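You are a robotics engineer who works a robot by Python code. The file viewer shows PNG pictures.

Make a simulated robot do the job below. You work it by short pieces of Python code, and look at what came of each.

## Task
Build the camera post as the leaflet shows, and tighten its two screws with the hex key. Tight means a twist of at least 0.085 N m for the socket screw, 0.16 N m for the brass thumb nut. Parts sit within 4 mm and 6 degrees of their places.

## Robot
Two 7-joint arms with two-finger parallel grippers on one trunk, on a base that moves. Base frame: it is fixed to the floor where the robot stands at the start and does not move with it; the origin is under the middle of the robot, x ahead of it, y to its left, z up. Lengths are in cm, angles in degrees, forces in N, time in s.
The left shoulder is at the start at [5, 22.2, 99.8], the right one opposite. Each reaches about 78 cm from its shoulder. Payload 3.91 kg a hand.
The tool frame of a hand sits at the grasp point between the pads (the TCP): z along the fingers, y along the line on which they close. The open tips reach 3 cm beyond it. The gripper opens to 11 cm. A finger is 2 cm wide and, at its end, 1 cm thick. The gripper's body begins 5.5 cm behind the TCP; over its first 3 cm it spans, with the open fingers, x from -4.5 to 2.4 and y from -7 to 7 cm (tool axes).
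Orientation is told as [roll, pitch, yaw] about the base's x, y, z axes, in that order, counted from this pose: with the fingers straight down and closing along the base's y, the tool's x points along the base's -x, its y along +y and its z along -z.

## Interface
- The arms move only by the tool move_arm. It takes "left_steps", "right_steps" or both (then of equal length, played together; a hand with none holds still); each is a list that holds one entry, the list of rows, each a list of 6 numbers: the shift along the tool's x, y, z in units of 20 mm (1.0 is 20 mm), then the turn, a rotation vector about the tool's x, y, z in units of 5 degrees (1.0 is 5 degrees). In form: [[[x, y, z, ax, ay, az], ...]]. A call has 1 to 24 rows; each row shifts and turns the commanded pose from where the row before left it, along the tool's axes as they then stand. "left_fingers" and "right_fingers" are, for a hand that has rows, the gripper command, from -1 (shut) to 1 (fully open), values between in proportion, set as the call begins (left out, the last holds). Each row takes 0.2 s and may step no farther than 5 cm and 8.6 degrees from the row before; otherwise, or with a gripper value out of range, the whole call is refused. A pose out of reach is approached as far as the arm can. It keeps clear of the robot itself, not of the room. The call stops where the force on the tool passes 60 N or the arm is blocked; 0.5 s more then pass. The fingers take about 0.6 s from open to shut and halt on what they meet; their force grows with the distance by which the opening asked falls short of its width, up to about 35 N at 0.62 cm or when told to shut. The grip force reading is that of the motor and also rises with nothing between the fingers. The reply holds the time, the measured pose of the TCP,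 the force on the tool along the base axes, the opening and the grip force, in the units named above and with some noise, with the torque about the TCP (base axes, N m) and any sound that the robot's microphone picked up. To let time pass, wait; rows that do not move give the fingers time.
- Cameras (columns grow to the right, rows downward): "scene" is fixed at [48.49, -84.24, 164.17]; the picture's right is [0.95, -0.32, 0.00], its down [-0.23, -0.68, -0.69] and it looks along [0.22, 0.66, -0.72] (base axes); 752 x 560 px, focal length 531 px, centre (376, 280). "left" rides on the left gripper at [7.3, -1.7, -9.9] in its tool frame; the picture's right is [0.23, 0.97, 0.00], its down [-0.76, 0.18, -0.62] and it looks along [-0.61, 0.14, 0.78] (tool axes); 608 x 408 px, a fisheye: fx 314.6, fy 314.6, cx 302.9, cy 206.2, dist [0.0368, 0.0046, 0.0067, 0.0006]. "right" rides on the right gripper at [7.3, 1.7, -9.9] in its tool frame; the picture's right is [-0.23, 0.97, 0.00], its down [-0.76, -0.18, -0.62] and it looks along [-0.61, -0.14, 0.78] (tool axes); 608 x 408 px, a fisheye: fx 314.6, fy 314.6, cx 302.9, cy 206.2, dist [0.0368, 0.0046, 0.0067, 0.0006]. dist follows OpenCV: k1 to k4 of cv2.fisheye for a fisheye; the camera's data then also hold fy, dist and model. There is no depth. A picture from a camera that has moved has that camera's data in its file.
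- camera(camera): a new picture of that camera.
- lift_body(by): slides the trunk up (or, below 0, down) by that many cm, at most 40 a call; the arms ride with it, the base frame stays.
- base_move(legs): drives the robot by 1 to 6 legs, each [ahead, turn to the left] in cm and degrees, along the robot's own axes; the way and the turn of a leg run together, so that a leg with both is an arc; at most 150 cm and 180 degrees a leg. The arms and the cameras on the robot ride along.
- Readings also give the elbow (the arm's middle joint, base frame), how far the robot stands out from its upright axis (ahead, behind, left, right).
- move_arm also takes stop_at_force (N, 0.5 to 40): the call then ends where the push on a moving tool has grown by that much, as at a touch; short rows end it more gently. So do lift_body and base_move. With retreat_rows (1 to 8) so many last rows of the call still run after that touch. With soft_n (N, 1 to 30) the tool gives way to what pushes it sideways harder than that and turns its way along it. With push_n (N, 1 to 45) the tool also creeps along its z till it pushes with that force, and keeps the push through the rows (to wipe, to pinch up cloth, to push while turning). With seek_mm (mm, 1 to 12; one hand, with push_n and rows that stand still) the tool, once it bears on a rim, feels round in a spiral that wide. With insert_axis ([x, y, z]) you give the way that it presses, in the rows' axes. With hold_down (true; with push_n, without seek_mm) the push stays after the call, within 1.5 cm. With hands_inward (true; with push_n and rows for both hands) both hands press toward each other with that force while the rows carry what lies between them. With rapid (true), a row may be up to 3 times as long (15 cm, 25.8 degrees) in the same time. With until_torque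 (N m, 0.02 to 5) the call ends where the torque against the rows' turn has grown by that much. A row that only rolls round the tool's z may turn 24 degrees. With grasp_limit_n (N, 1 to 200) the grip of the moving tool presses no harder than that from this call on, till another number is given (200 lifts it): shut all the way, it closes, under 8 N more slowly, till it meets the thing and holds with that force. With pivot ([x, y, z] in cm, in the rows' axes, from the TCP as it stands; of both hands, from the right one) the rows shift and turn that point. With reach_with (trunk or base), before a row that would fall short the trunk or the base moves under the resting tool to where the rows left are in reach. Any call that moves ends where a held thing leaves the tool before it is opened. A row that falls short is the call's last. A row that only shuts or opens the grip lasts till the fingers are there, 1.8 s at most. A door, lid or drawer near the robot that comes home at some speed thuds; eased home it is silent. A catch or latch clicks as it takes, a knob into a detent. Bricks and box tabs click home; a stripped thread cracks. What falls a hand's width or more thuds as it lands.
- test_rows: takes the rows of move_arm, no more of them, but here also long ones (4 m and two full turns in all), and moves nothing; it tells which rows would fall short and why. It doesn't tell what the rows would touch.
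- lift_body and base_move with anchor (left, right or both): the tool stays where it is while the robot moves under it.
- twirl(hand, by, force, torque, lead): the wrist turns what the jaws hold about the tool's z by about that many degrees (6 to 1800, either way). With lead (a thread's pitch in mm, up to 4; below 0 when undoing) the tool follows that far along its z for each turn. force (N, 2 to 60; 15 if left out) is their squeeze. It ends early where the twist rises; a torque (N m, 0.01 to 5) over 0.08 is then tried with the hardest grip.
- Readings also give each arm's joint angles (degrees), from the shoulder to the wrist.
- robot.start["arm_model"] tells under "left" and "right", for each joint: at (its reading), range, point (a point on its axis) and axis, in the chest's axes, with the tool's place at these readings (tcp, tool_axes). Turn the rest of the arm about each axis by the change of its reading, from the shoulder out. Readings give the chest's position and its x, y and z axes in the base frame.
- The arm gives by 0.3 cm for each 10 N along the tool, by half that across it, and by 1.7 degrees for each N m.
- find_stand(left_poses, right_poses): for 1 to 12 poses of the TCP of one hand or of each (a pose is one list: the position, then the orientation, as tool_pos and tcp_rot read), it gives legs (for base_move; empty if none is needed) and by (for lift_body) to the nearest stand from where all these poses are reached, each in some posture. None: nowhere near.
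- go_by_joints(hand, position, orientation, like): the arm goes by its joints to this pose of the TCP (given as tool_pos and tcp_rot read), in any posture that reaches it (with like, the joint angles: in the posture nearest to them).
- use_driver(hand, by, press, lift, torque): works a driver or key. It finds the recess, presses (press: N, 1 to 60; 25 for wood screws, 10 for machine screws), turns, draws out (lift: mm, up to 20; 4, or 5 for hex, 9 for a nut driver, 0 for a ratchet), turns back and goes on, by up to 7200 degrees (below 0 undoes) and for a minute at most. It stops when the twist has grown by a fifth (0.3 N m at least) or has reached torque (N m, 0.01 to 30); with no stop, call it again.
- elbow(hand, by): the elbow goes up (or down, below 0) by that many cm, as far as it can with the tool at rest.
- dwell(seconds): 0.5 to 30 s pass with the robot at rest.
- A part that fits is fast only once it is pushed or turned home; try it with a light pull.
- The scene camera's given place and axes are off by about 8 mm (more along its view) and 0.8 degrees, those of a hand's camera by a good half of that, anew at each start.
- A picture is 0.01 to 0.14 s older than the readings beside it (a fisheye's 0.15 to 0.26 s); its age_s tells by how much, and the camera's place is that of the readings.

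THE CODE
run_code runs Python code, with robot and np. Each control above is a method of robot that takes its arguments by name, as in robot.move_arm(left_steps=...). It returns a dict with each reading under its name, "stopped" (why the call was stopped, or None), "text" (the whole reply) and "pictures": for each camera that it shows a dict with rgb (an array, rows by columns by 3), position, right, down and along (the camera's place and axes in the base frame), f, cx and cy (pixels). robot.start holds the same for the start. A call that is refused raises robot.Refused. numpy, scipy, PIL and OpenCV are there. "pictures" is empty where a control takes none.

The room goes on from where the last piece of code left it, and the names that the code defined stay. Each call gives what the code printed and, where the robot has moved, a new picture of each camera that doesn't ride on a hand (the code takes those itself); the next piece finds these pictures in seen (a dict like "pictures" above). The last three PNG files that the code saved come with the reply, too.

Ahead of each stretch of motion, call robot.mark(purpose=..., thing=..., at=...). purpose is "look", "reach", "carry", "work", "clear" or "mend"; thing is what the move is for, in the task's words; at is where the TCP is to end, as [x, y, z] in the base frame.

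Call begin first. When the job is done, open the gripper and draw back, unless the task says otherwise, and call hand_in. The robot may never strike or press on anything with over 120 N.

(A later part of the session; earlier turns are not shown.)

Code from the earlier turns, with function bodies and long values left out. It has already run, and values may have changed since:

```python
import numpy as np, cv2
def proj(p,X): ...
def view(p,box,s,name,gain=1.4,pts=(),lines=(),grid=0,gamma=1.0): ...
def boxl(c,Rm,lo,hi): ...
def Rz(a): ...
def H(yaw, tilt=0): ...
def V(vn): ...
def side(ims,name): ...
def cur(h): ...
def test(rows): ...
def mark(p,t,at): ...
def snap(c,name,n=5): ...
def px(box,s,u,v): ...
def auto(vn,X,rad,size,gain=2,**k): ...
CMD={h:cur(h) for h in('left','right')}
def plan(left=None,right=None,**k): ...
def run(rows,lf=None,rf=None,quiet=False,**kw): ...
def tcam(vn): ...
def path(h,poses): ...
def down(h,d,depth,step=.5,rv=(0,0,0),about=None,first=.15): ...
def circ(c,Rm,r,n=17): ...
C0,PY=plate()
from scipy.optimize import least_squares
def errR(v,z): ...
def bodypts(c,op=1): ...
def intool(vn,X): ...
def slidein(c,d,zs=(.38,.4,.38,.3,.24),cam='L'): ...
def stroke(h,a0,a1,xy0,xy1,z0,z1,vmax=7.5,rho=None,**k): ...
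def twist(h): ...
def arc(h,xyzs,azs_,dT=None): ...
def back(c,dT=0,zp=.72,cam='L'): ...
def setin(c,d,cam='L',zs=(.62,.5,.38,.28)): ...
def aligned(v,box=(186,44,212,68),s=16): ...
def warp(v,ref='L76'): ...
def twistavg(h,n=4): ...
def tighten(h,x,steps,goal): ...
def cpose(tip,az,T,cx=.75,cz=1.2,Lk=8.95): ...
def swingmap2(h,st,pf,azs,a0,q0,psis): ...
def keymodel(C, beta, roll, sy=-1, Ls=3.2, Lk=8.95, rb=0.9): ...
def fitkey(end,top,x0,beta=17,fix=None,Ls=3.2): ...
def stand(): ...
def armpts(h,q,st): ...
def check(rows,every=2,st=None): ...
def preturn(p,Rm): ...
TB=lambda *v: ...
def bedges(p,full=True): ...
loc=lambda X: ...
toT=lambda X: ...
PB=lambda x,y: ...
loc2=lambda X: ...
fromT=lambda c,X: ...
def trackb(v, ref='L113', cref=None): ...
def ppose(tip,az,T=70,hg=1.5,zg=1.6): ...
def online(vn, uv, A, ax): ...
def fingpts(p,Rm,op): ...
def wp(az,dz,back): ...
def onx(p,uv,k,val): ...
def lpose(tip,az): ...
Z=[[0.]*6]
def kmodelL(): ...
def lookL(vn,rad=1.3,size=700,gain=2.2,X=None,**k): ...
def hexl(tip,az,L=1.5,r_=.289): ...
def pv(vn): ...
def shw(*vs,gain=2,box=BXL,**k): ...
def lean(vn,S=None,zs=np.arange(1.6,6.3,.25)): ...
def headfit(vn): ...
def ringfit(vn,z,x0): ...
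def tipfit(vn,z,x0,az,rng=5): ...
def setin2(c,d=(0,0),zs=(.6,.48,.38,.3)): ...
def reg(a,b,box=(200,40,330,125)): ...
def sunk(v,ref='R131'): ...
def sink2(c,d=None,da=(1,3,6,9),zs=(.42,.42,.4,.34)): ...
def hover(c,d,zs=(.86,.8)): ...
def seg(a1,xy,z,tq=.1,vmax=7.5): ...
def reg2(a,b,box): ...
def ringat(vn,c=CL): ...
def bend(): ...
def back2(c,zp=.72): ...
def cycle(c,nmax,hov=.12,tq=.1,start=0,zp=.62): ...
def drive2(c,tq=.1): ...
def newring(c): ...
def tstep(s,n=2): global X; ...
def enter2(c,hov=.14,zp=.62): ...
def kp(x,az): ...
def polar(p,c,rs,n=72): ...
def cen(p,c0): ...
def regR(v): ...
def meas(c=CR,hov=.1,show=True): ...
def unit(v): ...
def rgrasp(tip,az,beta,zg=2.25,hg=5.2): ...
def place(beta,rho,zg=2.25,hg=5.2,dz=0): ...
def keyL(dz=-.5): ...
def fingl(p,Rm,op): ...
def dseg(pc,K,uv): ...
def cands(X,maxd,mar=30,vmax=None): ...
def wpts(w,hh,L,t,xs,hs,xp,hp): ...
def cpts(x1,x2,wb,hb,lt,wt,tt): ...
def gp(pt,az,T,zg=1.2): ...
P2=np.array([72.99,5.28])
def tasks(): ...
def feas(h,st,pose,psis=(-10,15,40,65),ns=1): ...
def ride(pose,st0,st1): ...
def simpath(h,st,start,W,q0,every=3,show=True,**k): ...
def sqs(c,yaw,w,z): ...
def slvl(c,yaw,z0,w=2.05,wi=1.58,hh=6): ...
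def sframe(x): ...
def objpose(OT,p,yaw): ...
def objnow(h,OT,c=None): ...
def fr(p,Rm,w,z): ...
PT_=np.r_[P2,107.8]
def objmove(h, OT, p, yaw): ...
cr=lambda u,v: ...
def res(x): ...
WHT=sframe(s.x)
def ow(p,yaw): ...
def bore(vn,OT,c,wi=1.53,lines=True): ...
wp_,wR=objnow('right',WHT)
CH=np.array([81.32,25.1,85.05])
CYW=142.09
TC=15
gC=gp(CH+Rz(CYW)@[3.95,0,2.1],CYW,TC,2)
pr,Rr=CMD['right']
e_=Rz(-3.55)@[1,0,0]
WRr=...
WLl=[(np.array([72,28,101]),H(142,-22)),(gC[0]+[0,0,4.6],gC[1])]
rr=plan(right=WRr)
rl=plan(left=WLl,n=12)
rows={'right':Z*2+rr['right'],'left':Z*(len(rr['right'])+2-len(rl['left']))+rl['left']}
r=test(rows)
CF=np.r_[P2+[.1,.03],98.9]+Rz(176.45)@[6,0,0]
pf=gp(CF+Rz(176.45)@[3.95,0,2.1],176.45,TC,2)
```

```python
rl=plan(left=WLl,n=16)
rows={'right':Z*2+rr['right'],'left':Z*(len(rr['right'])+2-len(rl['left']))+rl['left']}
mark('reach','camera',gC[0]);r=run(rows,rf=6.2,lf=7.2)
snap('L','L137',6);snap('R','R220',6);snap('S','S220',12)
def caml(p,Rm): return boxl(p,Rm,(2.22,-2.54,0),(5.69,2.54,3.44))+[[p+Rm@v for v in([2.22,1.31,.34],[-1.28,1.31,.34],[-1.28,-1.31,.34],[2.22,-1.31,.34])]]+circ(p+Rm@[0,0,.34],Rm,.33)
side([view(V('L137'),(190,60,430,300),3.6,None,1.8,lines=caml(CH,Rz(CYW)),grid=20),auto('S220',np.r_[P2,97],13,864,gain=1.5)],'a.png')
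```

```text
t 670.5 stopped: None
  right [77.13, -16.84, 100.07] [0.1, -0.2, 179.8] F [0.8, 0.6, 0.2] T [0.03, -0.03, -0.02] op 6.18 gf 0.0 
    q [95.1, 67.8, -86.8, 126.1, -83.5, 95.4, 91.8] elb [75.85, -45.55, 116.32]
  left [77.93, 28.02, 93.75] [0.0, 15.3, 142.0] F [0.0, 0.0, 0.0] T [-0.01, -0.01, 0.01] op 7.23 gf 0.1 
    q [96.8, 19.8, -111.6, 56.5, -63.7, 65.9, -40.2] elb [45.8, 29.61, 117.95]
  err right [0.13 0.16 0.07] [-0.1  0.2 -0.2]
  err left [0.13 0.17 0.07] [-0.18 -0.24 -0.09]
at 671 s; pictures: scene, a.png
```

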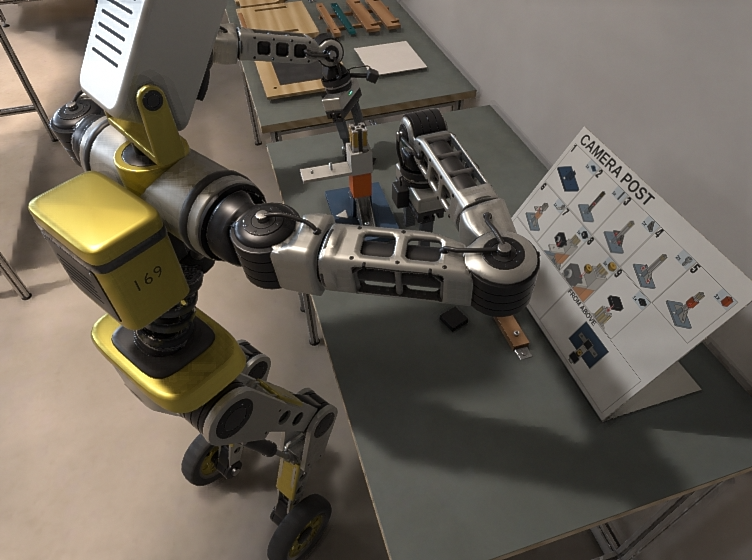

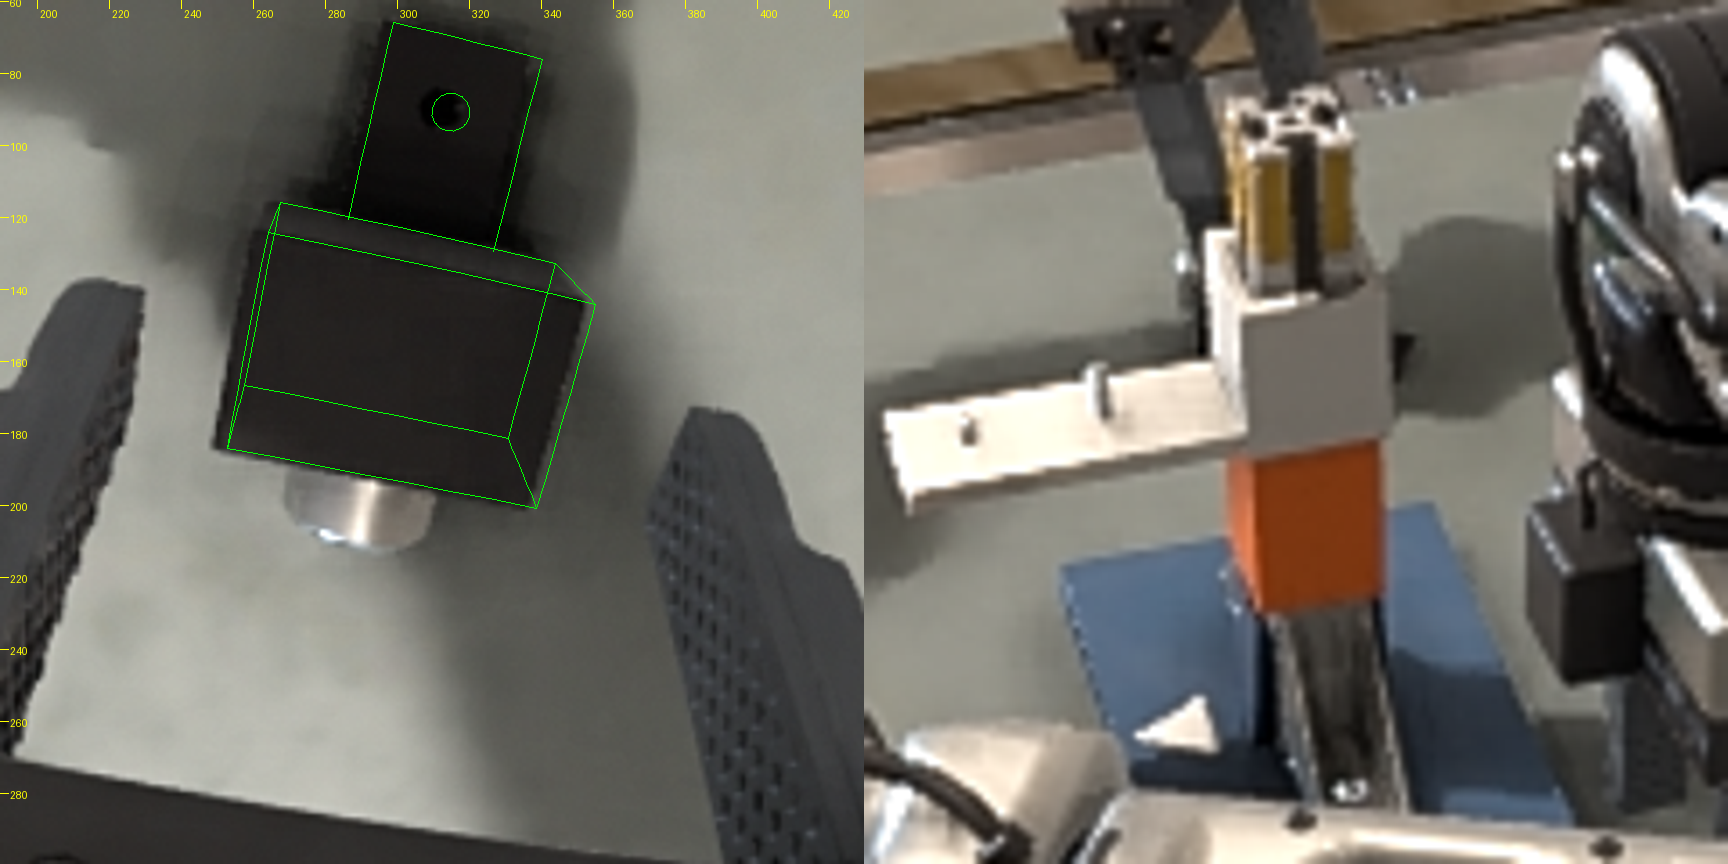

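```python
g=(gC[0]+gC[1]@[0,-.18,0]+[-.08,-.1,0],gC[1]);rows=plan(left=[g],vs=2);r=run(rows,quiet=True)
r=run({'left':Z*2},lf=0,grasp_limit_n=25)
snap('L','L138',10)
side([view(V('L138'),(210,30,410,230),4.4,None,3,gamma=.7,lines=caml(CH,Rz(CYW)),grid=20),view(V('L138'),(210,30,410,230),4.4,None,3,gamma=.7,grid=20)],'a.png')
```

```text
t 672.6 stopped: None
  left [77.97, 27.91, 89.21] [0.0, 15.3, 142.0] F [0.0, 0.2, -0.3] T [0.0, -0.02, 0.02] op 5.14 gf 22.9 
    q [91.9, 18.6, -112.1, 54.5, -65.3, 61.9, -41.3] elb [46.19, 28.86, 115.07]
  err left [0.14 0.02 0.13] [-0.18 -0.24 -0.09]
at 673 s; pictures: scene, a.png
```

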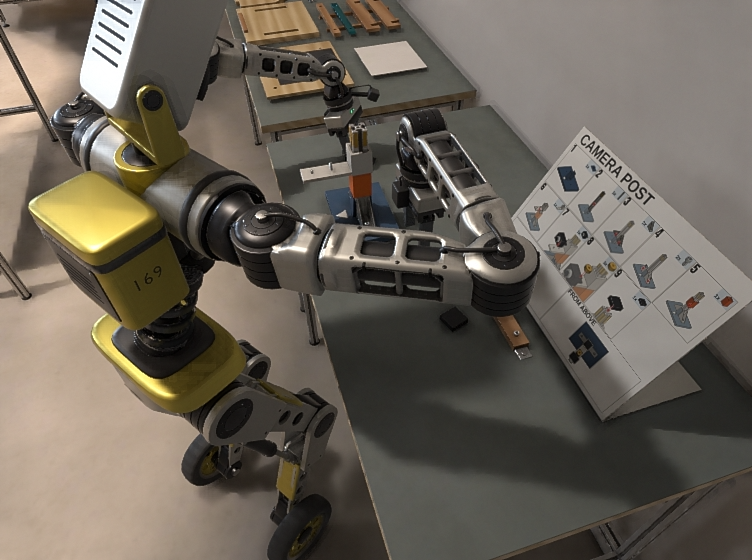

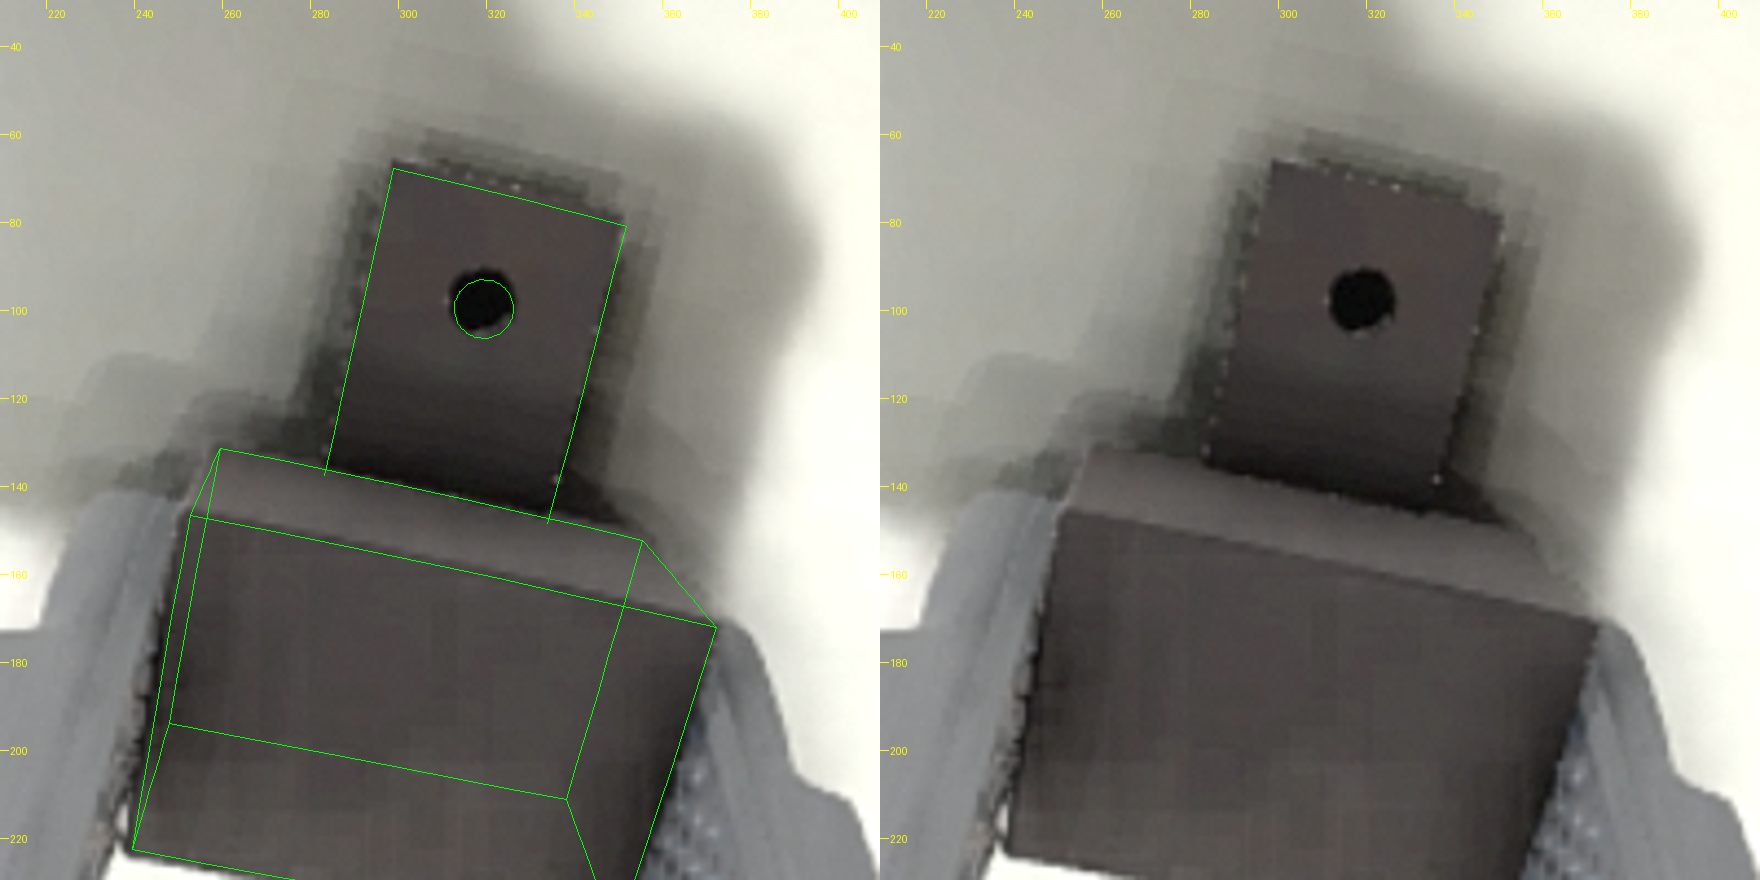

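```python
tc=tcam('L138');pl,Rl=cur('left');S0p=Rl.T@(CH-pl);S0R=Rl.T@Rz(CYW)
cr=lambda u,v:px((210,30),4.4,u-880,v)
def res(x):
    p,Rm=sframe(x);r=[]
    for X,uv in(((0,0,.34),(1362,300)),((-1.29,-1.3,.34),(1272,160)),((-1.29,1.3,.34),(1504,216)),((2.22,-2.56,3.44),(1058,508)),((2.22,2.56,3.44),(1601,622)),((5.69,-2.56,3.44),(1004,853))):
        r+=list((proj(tc,p+Rm@X)-cr(*uv))/.7)
    return np.r_[r,x[:3]/.3,x[3:6]/.5,(p+Rm@[3.95,0,2])[1]/.08]
s=least_squares(res,np.zeros(6));print(np.round(s.x,2),np.round(s.fun,1));CAT=sframe(s.x)
def oc(p,yaw): return objpose(CAT,p,yaw)
W4=[oc(CH+[0,0,5],CYW),oc([76,21.5,99],152),oc([69,12,104],170),oc(CF+[0,.6,4.3],176),oc(CF+[0,0,3.0],176.45)]
rows=plan(left=W4,vs=3.5);rows['left']+=Z;check(rows,3);r=test(rows)
if 'every row is in reach' in r['text']:
    mark('carry','camera',oc(CF,176.45)[0]);r=run(rows)
    snap('L','L139',10);snap('S','S221',10);cp_,cR=objnow('left',CAT);print(cp_,CF,np.degrees(np.arctan2(cR[1,0],cR[0,0])),cR[:,2])
    WF=np.r_[P2+[.1,.03],98.35]
    def whl(p,Rm): return fr(p,Rm,2.18,5.0)+[[p+Rm@v for v in([2.18,2,.55],[12.32,2,.55],[12.32,-2,.55],[2.18,-2,.55])],[p+Rm@[6,0,.55],p+Rm@[6,0,2.45]],[p+Rm@[10,0,.55],p+Rm@[10,0,1.3]]]+circ(p+Rm@[6,0,2.45],Rm,.3)
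    side([view(V('L139'),(230,0,410,180),4.8,None,1.6,gamma=.8,lines=whl(WF,Rz(176.45)),grid=20),view(V('L139'),(230,0,410,180),4.8,None,1.6,gamma=.8,grid=20)],'a.png')
    side([auto('S221',CF+[0,0,2],8,800,gain=1.5,lines=whl(WF,Rz(176.45))+caml(cp_,cR)),auto('S221',CF+[0,0,2],8,800,gain=1.5)],'b.png')
```

```text
[ 0.06 -0.17 -0.29 -0.11 -0.14 -0.14] [-0.2  0.4 -0.6 -0.4  0.2 -0.1  0.7  0.4  0.1  0.2 -0.2 -0.6  0.2 -0.6 -1.  -0.2 -0.3 -0.3 -0.1]
0 l [78. 28. 91.] elb [ 45.  30. 112.] post 14 e0.0 arms 30
3 l [ 75.  26. 100.] elb [ 42.  32. 117.] post 12 e0.0 arms 27
6 l [ 69.  20. 105.] elb [ 38.  34. 121.] post 8 e0.0 arms 23
9 l [ 64.  12. 108.] elb [ 38.  33. 125.] post 7 e0.0 arms 18
12 l [ 63.   6. 106.] elb [ 42.  30. 126.] post 6 e0.0 arms 14
13 l [ 63.   6. 106.] elb [ 42.  30. 126.] post 6 e0.0 arms 14
{'left': array([113.,  25., -94., 120., -82.,  77.,  58.])}
{'left': 14} every row is in reach
t 675.8 stopped: None
  left [62.65, 5.68, 105.74] [-0.1, 15.4, 176.0] F [-0.6, 0.4, -1.0] T [0.02, 0.03, 0.03] op 5.14 gf 23.3 
    q [133.5, 20.8, -113.4, 120.2, -68.7, 57.9, 53.1] elb [39.01, 25.91, 134.04]
  err left [-0.1  -0.26 -0.02] [-0.04  0.05 -0.23]
[ 67.     5.4  101.88] [67.1   5.68 98.9 ] 176.22452410368297 [0. 0. 1.]
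at 676 s; pictures: scene, a.png, b.png
```

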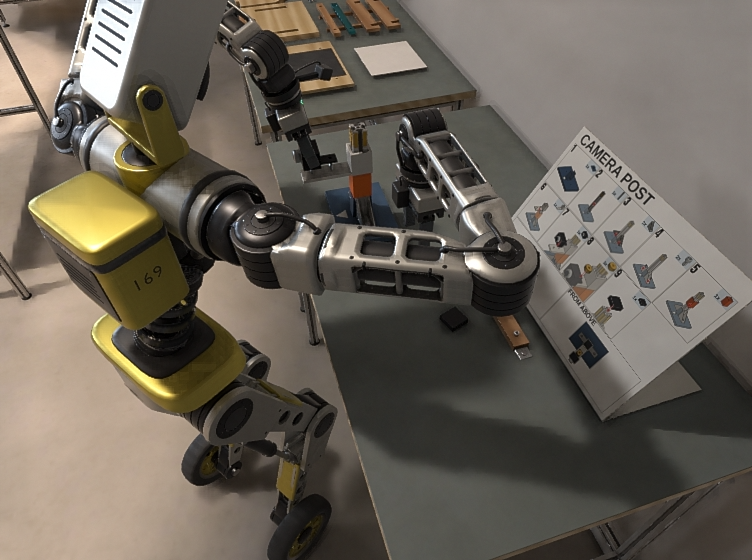

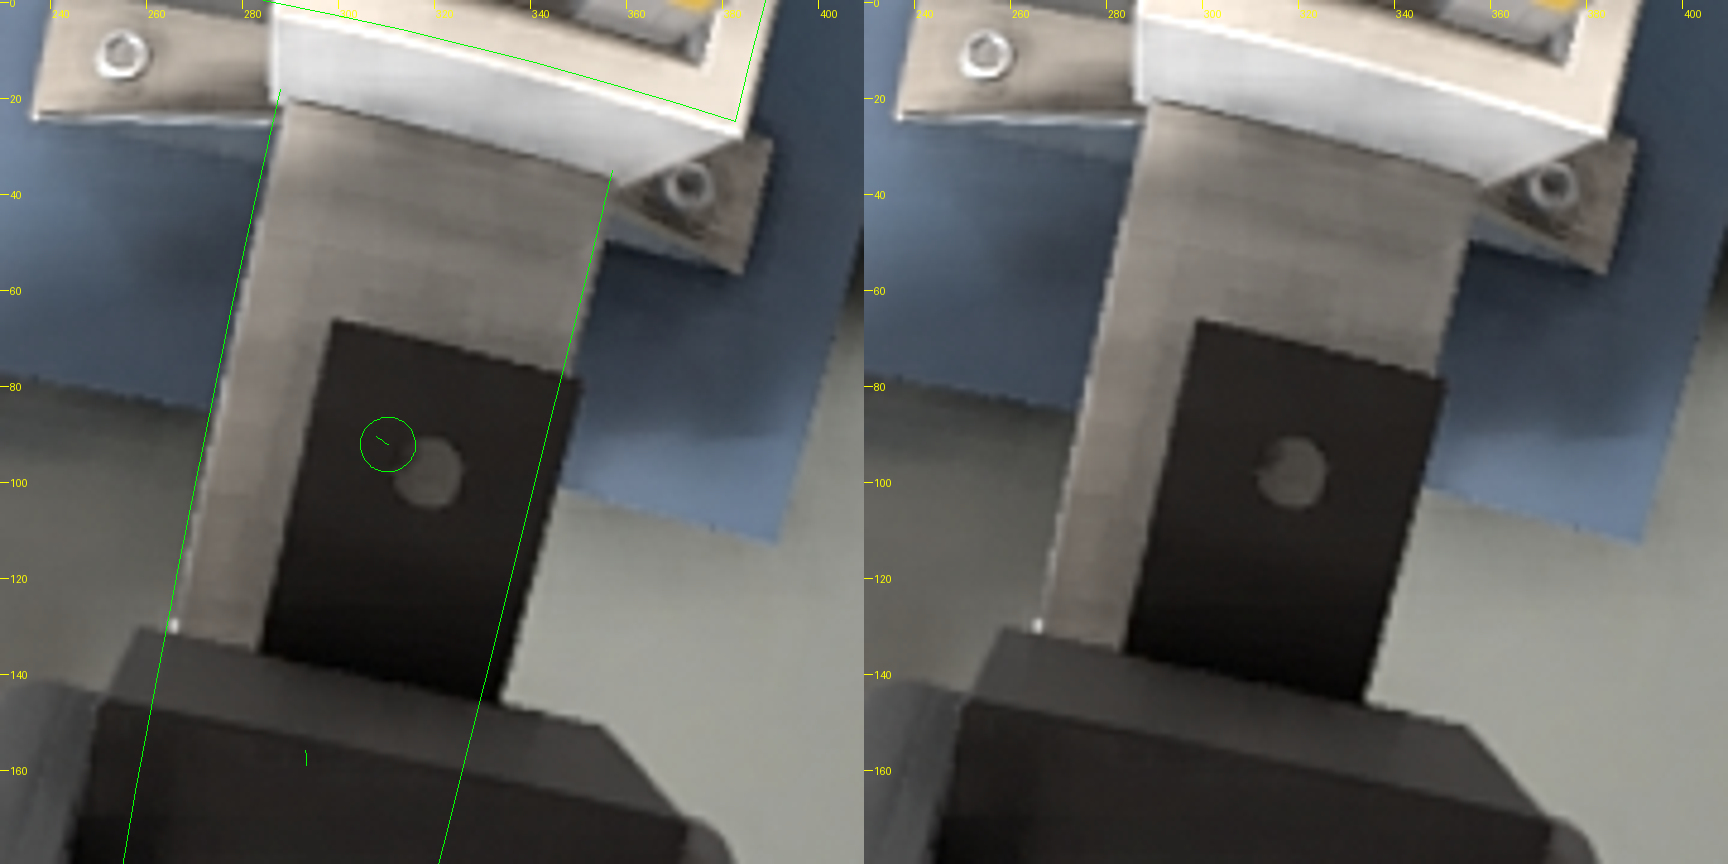

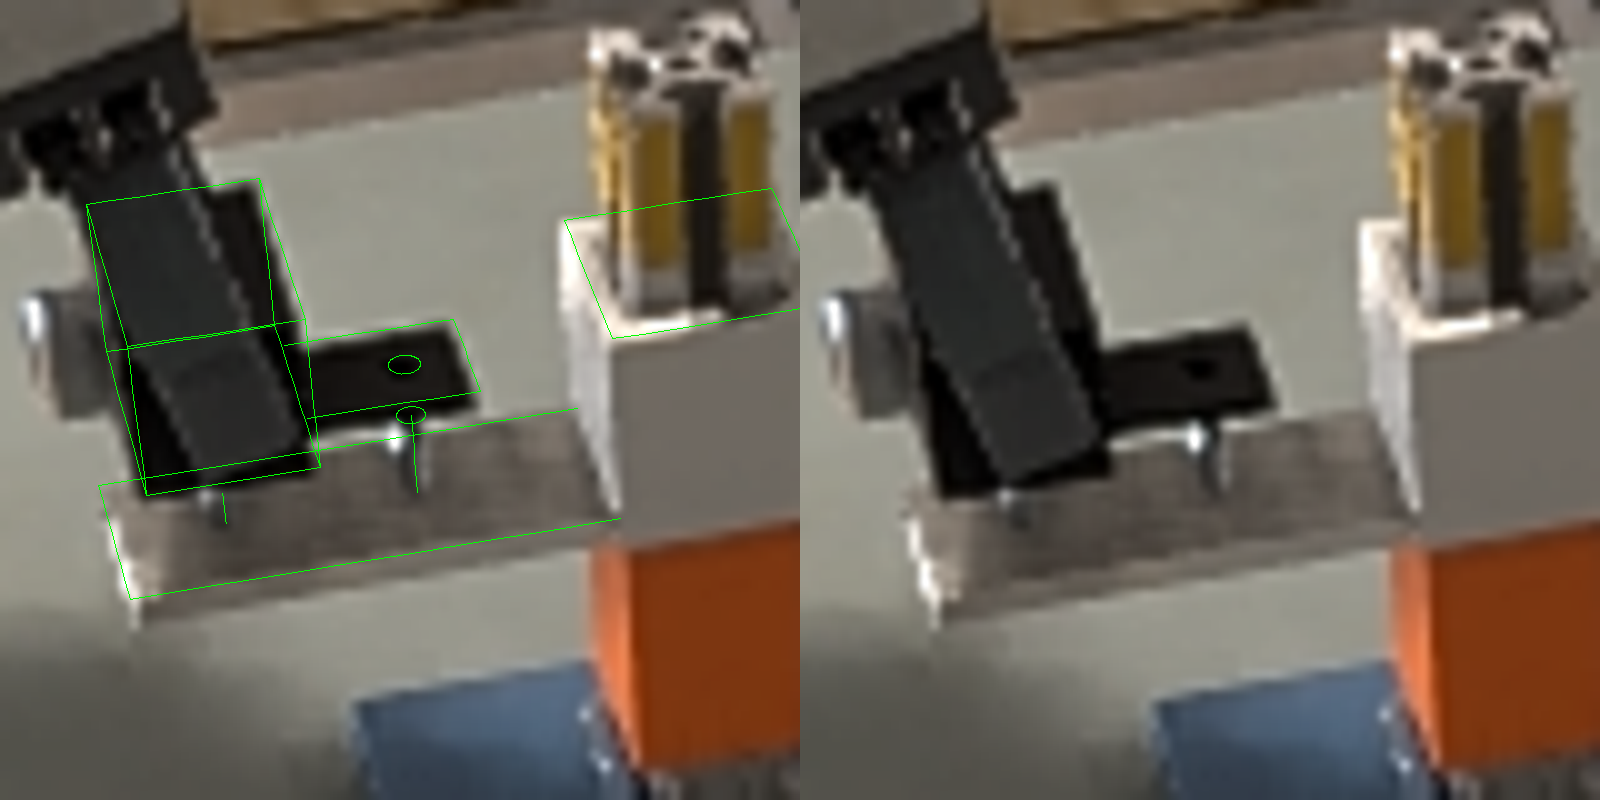

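```python
import inspect
print(objnow('left',CAT))
```

```text
(array([ 67.  ,   5.4 , 101.88]), array([[-1.  , -0.07,  0.  ],
       [ 0.07, -1.  ,  0.  ],
       [ 0.  ,  0.  ,  1.  ]]))
at 676 s; pictures: none, as the robot has not moved
```

```python
snap('L','L140',6); snap('S','S222',5)
pL=V('L140')
p,Rm=objnow('left',CAT)
print(p,cur('left'),CMD['left'])
WFm=np.array(WF,float)
ls=whl(WFm,Rz(176.45))+caml(p,Rm)
view(pL,(0,0,608,408),1.6,'a.png',1.6)
view(pL,(240,30,400,170),6,'b.png',2.0,lines=ls,grid=20)
auto('S222',(69,5.5,100),12,800,gain=1.5).save('c.png')
```

```text
[ 67.     5.4  101.88] (array([ 62.65,   5.68, 105.74]), array([[ 0.96, -0.07,  0.27],
       [-0.07, -1.  , -0.02],
       [ 0.27, -0.  , -0.96]])) (array([ 62.75,   5.94, 105.76]), array([[ 0.96, -0.07,  0.27],
       [-0.06, -1.  , -0.02],
       [ 0.27, -0.  , -0.96]]))
at 676 s; pictures: a.png, b.png, c.png
```

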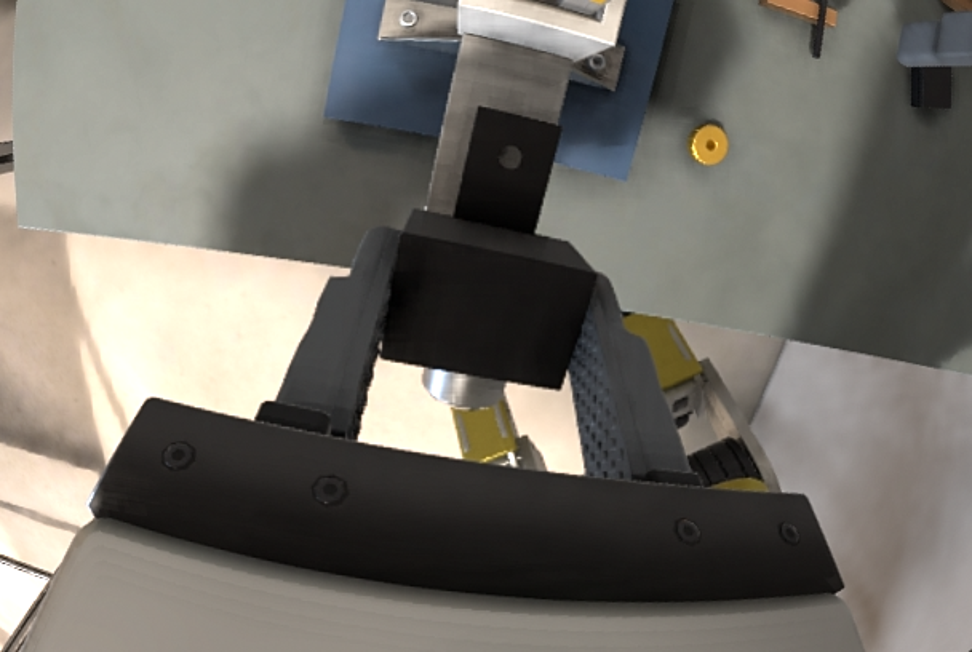

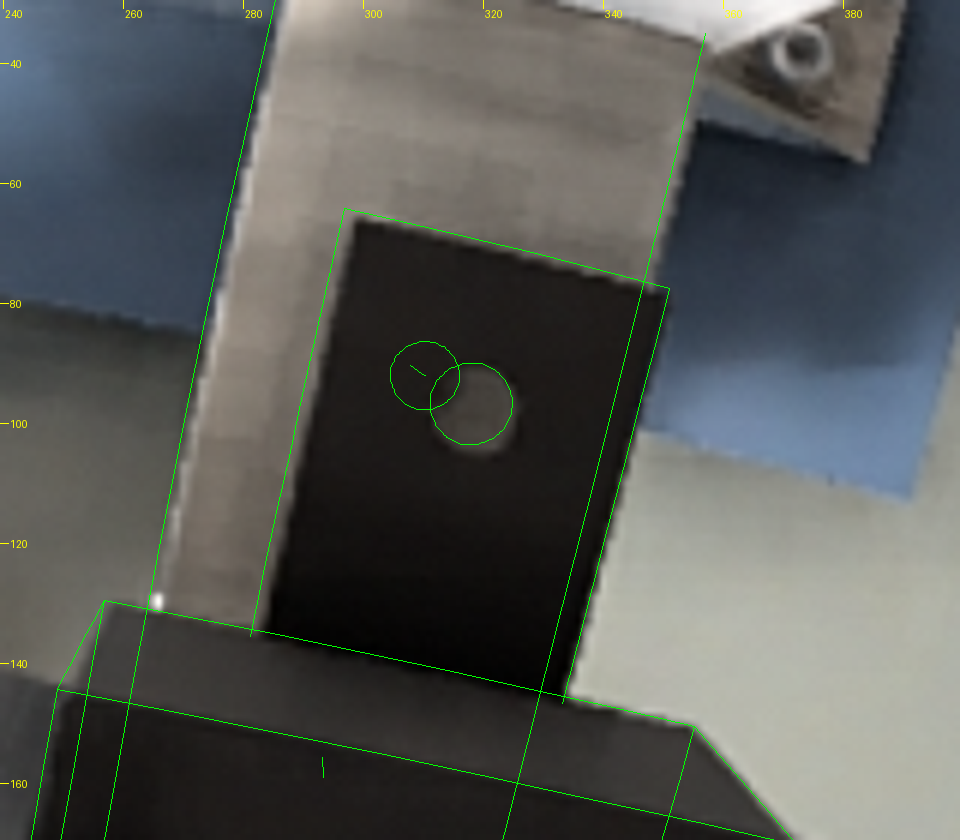

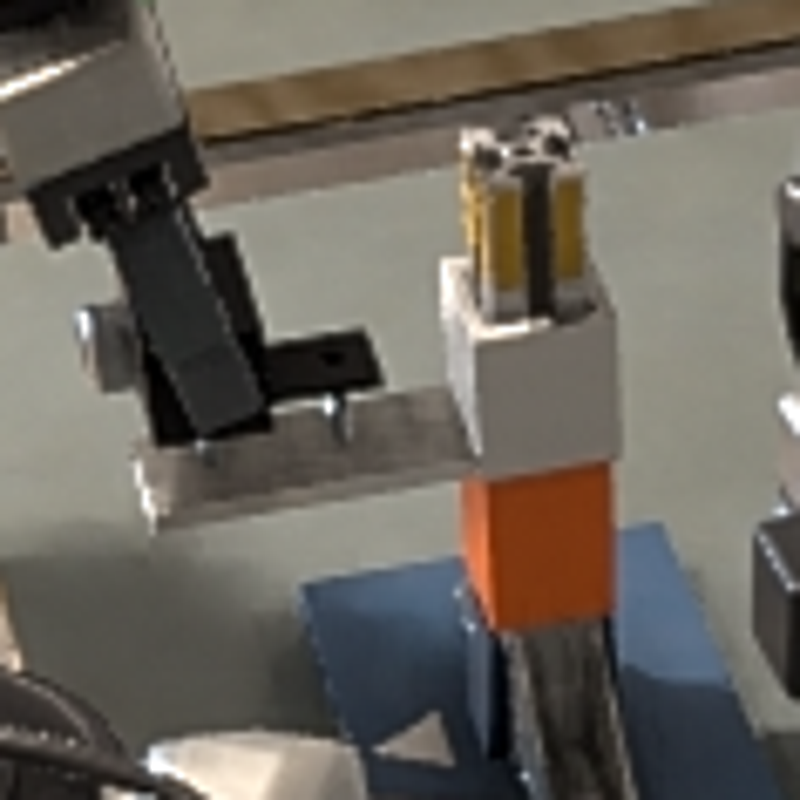

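```python
g=objmove('left',CAT,(67.08,5.68,101.2),176.45)
mark('carry','camera',oc((67.08,5.68,98.9),176.45)[0])
rows=path('left',[((CMD['left'][0]+g[0])/2+[0,0.05,0.15],g[1]),g])
r=run(rows)
print(objnow('left',CAT))
snap('L','L141',6); snap('S','S223',5)
pL=V('L141')
p,Rm=objnow('left',CAT)
ls=whl(WFm,Rz(176.45))+caml(p,Rm)
view(pL,(240,30,400,170),6,'b.png',2.0,lines=ls,grid=20)
view(pL,(290,70,350,130),14,'a.png',2.2,grid=10)
auto('S223',(67,5.5,100),7,800,gain=1.5).save('c.png')
```

```text
t 676.5 stopped: None
  left [62.71, 6.08, 105.14] [-0.1, 15.3, 176.6] F [0.3, 0.2, -0.1] T [0.0, 0.02, 0.01] op 5.14 gf 23.3 
    q [132.8, 20.6, -114.3, 120.2, -69.8, 57.3, 53.6] elb [39.88, 25.87, 133.85]
  err left [-0.12 -0.12  0.07] [-0.08  0.19  0.15]
(array([ 67.05,   5.84, 101.27]), array([[-1.  , -0.06,  0.  ],
       [ 0.06, -1.  ,  0.  ],
       [ 0.  ,  0.  ,  1.  ]]))
at 677 s; pictures: scene, b.png, a.png, c.png
```

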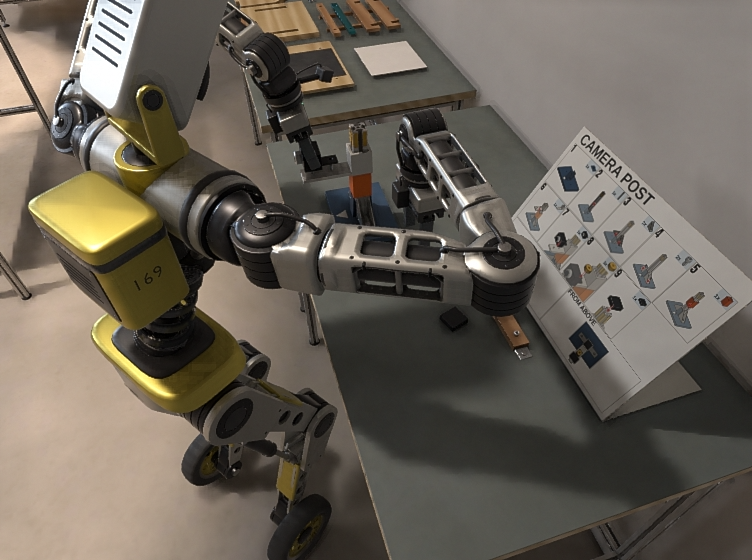

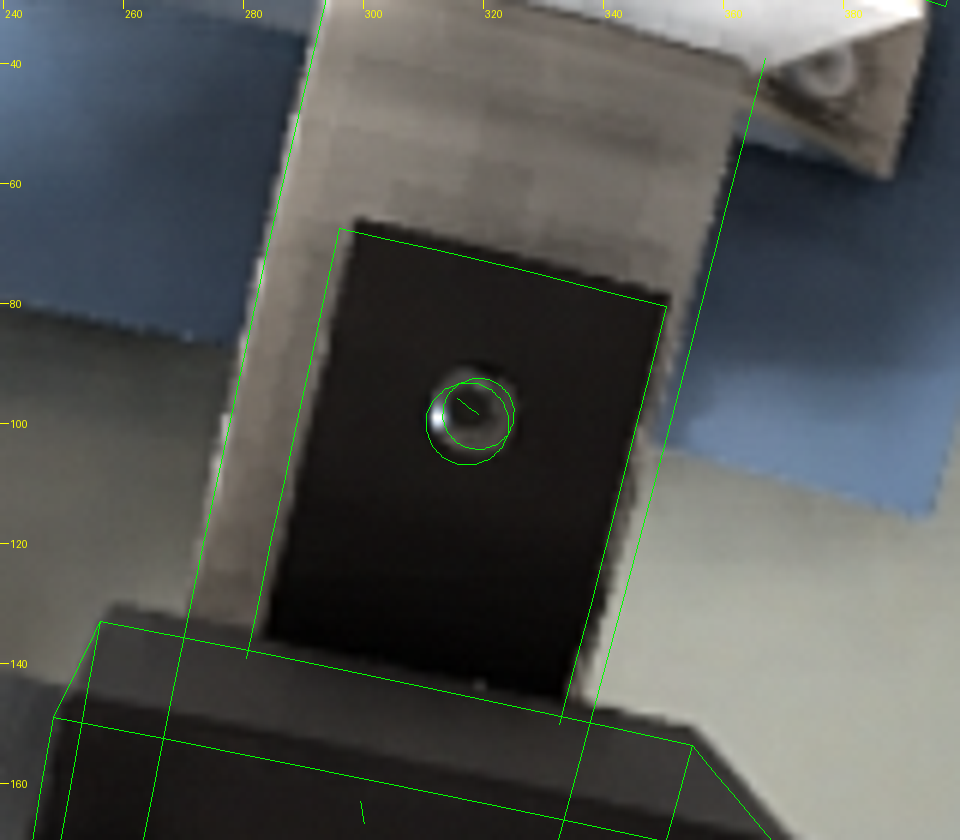

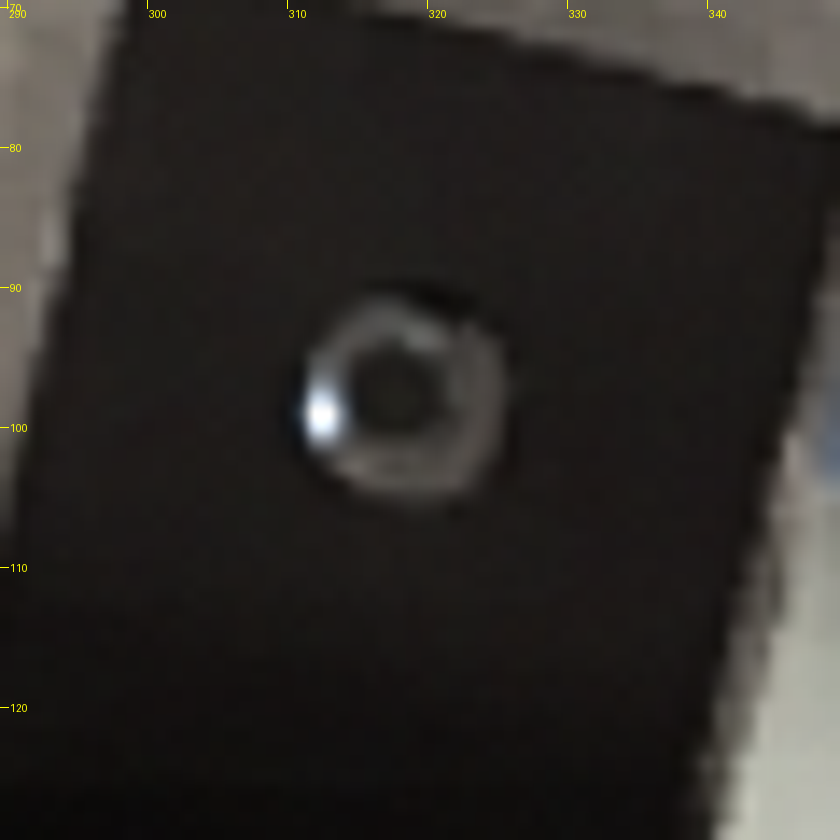

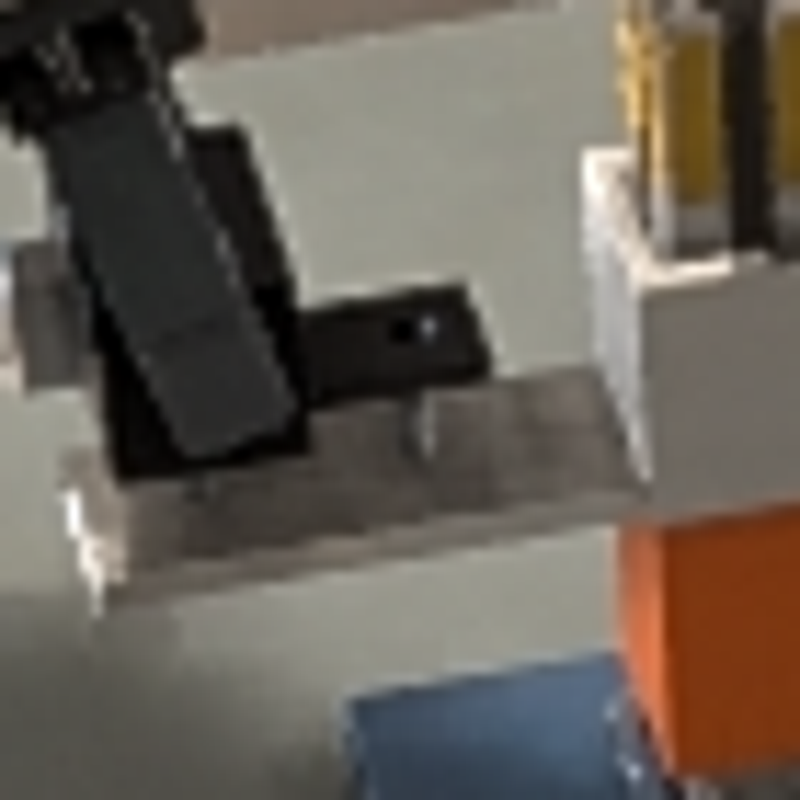

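```python
rows=down('left',(0.03,-0.02,0),2.7,step=.25)
r=run(rows,soft_n=2,stop_at_force=6)
print(objnow('left',CAT))
snap('L','L142',6); snap('S','S224',5)
pL=V('L142')
p,Rm=objnow('left',CAT)
ls=whl(WFm,Rz(176.45))+caml(p,Rm)
view(pL,(240,30,400,170),6,'b.png',2.0,lines=ls,grid=20)
auto('S224',(66,5.5,100),7,800,gain=1.5).save('c.png')
```

```text
t 679.4 stopped: stopped in row 12 (left hand): the force on the tool changed by as much as was asked; the commanded pose now lies on the row's line, as far along as the tool got
  left [62.74, 5.97, 103.06] [-0.1, 15.9, 176.5] F [-0.1, -0.3, -0.1] T [-0.02, -0.02, -0.03] op 5.14 gf 23.3 
    q [131.2, 19.8, -116.4, 121.8, -74.2, 54.3, 56.8] elb [40.68, 25.97, 133.02]
  err left [0. 0. 0.] [0. 0. 0.]
(array([67.12,  5.72, 99.24]), array([[-1.  , -0.06, -0.01],
       [ 0.06, -1.  ,  0.  ],
       [-0.01,  0.  ,  1.  ]]))
at 679 s; pictures: scene, b.png, c.png
```

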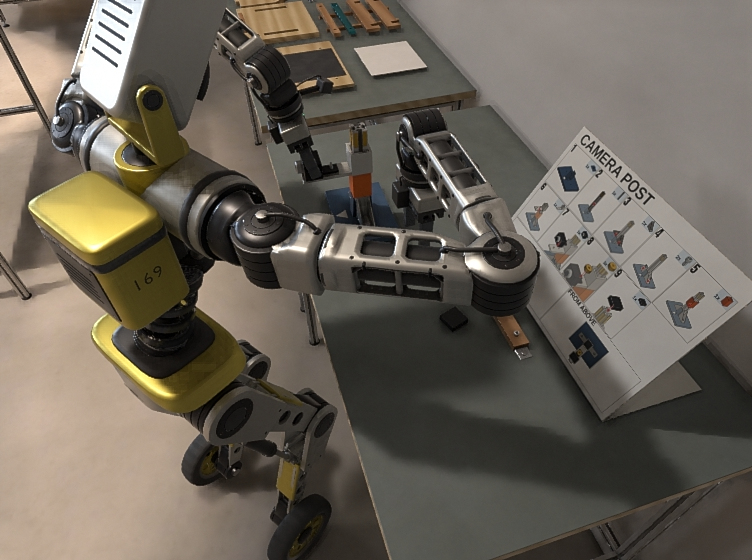

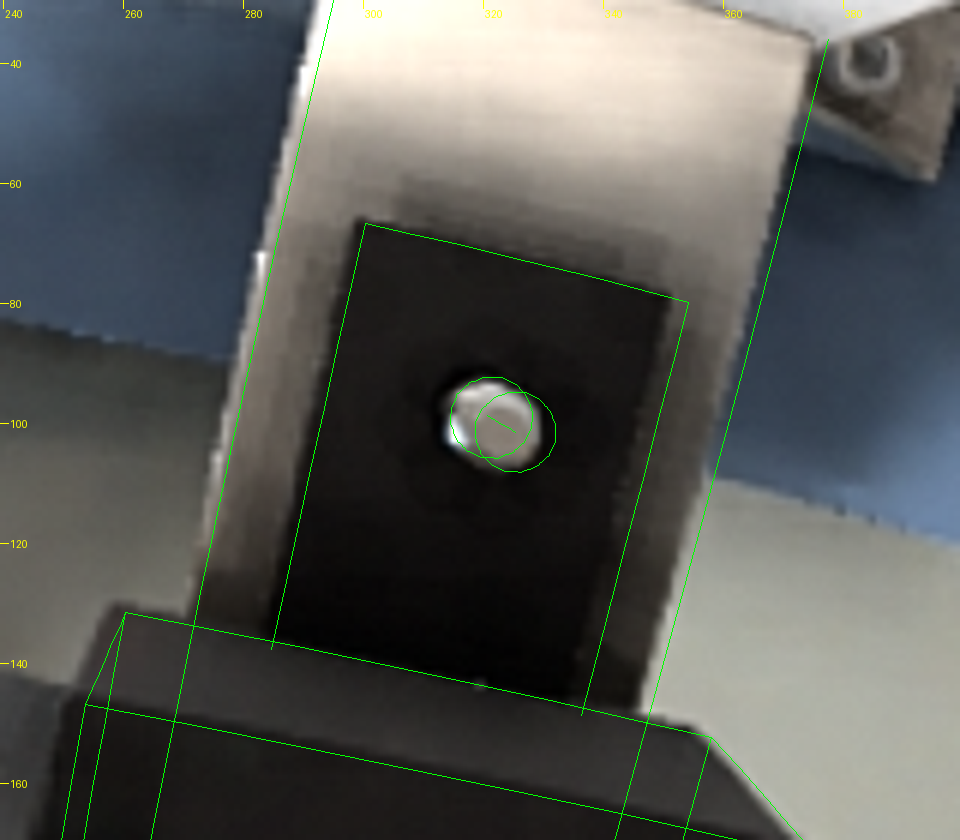

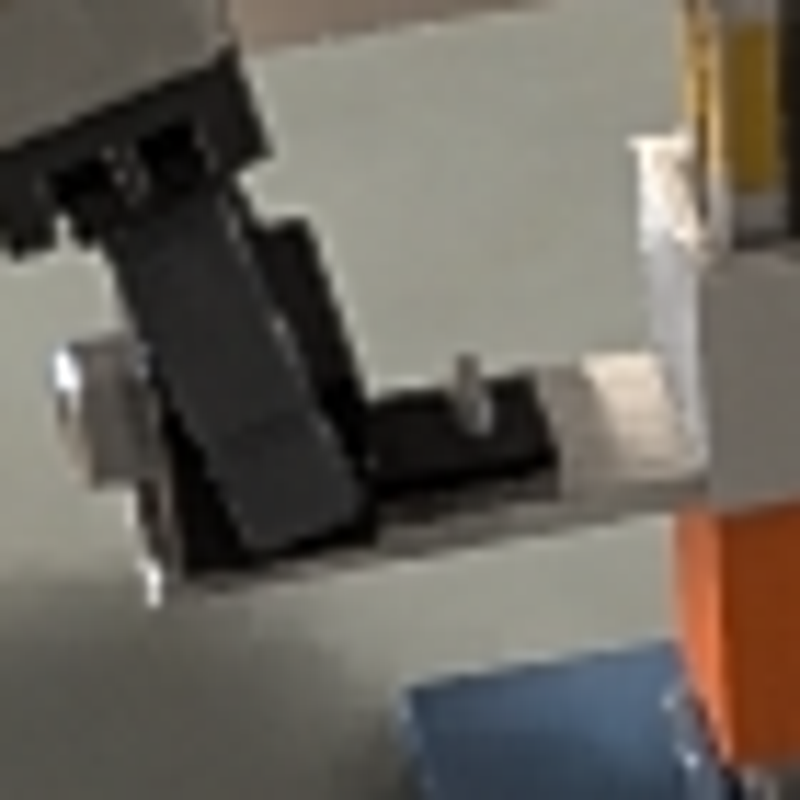

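```python
rows=down('left',(0,0,0),0.45,step=.1,first=.1)
rows['left']+=Z*2
r=run(rows)
print(objnow('left',CAT))
snap('S','S225',5)
p,Rm=objnow('left',CAT)
auto('S225',(66,5.5,100),7,800,gain=1.8).save('c.png')
```

```text
t 680.8 stopped: None
  left [62.63, 6.05, 103.01] [0.0, 16.2, 176.6] F [-3.2, -0.2, 8.1] T [-0.02, -0.13, 0.02] op 5.14 gf 23.1 
    q [131.3, 19.8, -116.6, 122.2, -74.9, 53.8, 57.6] elb [40.1, 26.17, 133.17]
  err left [-0.11  0.08  0.4 ] [-0.11 -0.29  0.07]
(array([67.03,  5.8 , 99.21]), array([[-1.  , -0.06, -0.01],
       [ 0.06, -1.  ,  0.  ],
       [-0.01,  0.  ,  1.  ]]))
at 681 s; pictures: scene, c.png
```

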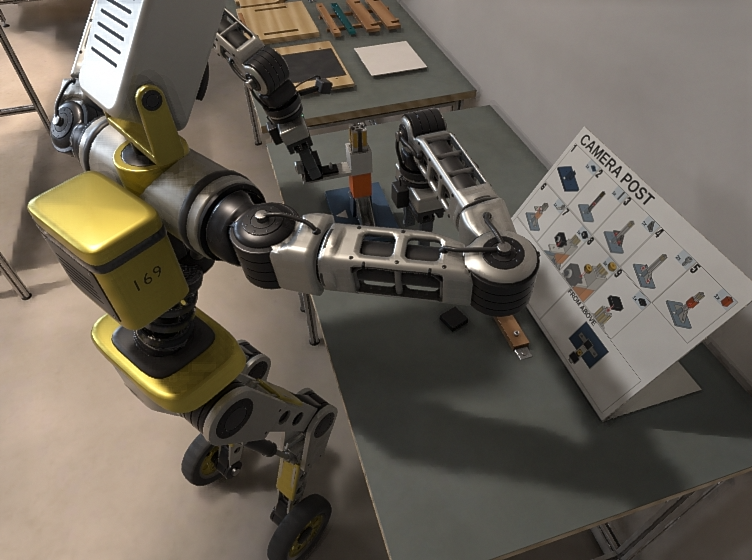

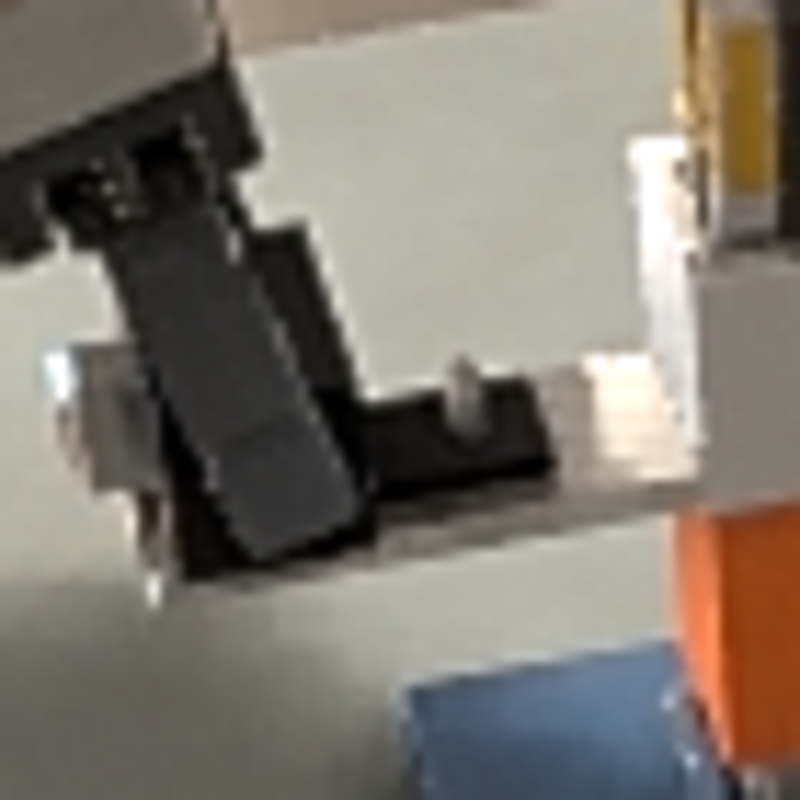

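```python
snap('R','R221',6); snap('L','L143',6)
pR=V('R221')
view(pR,(0,0,608,408),1.6,'a.png',1.6,pts=[(67,5.7,99)])
ls=whl(WFm,Rz(176.45))+caml(p,Rm)
auto('S225',(66,5.5,100),7,900,gain=2.2,lines=ls).save('c.png')
view(V('L143'),(240,30,400,170),6,'b.png',2.5,grid=20,gamma=.7)
print(proj(pR,(67,5.7,99)))
```

```text
[ 76.19 328.21]
at 681 s; pictures: a.png, c.png, b.png
```

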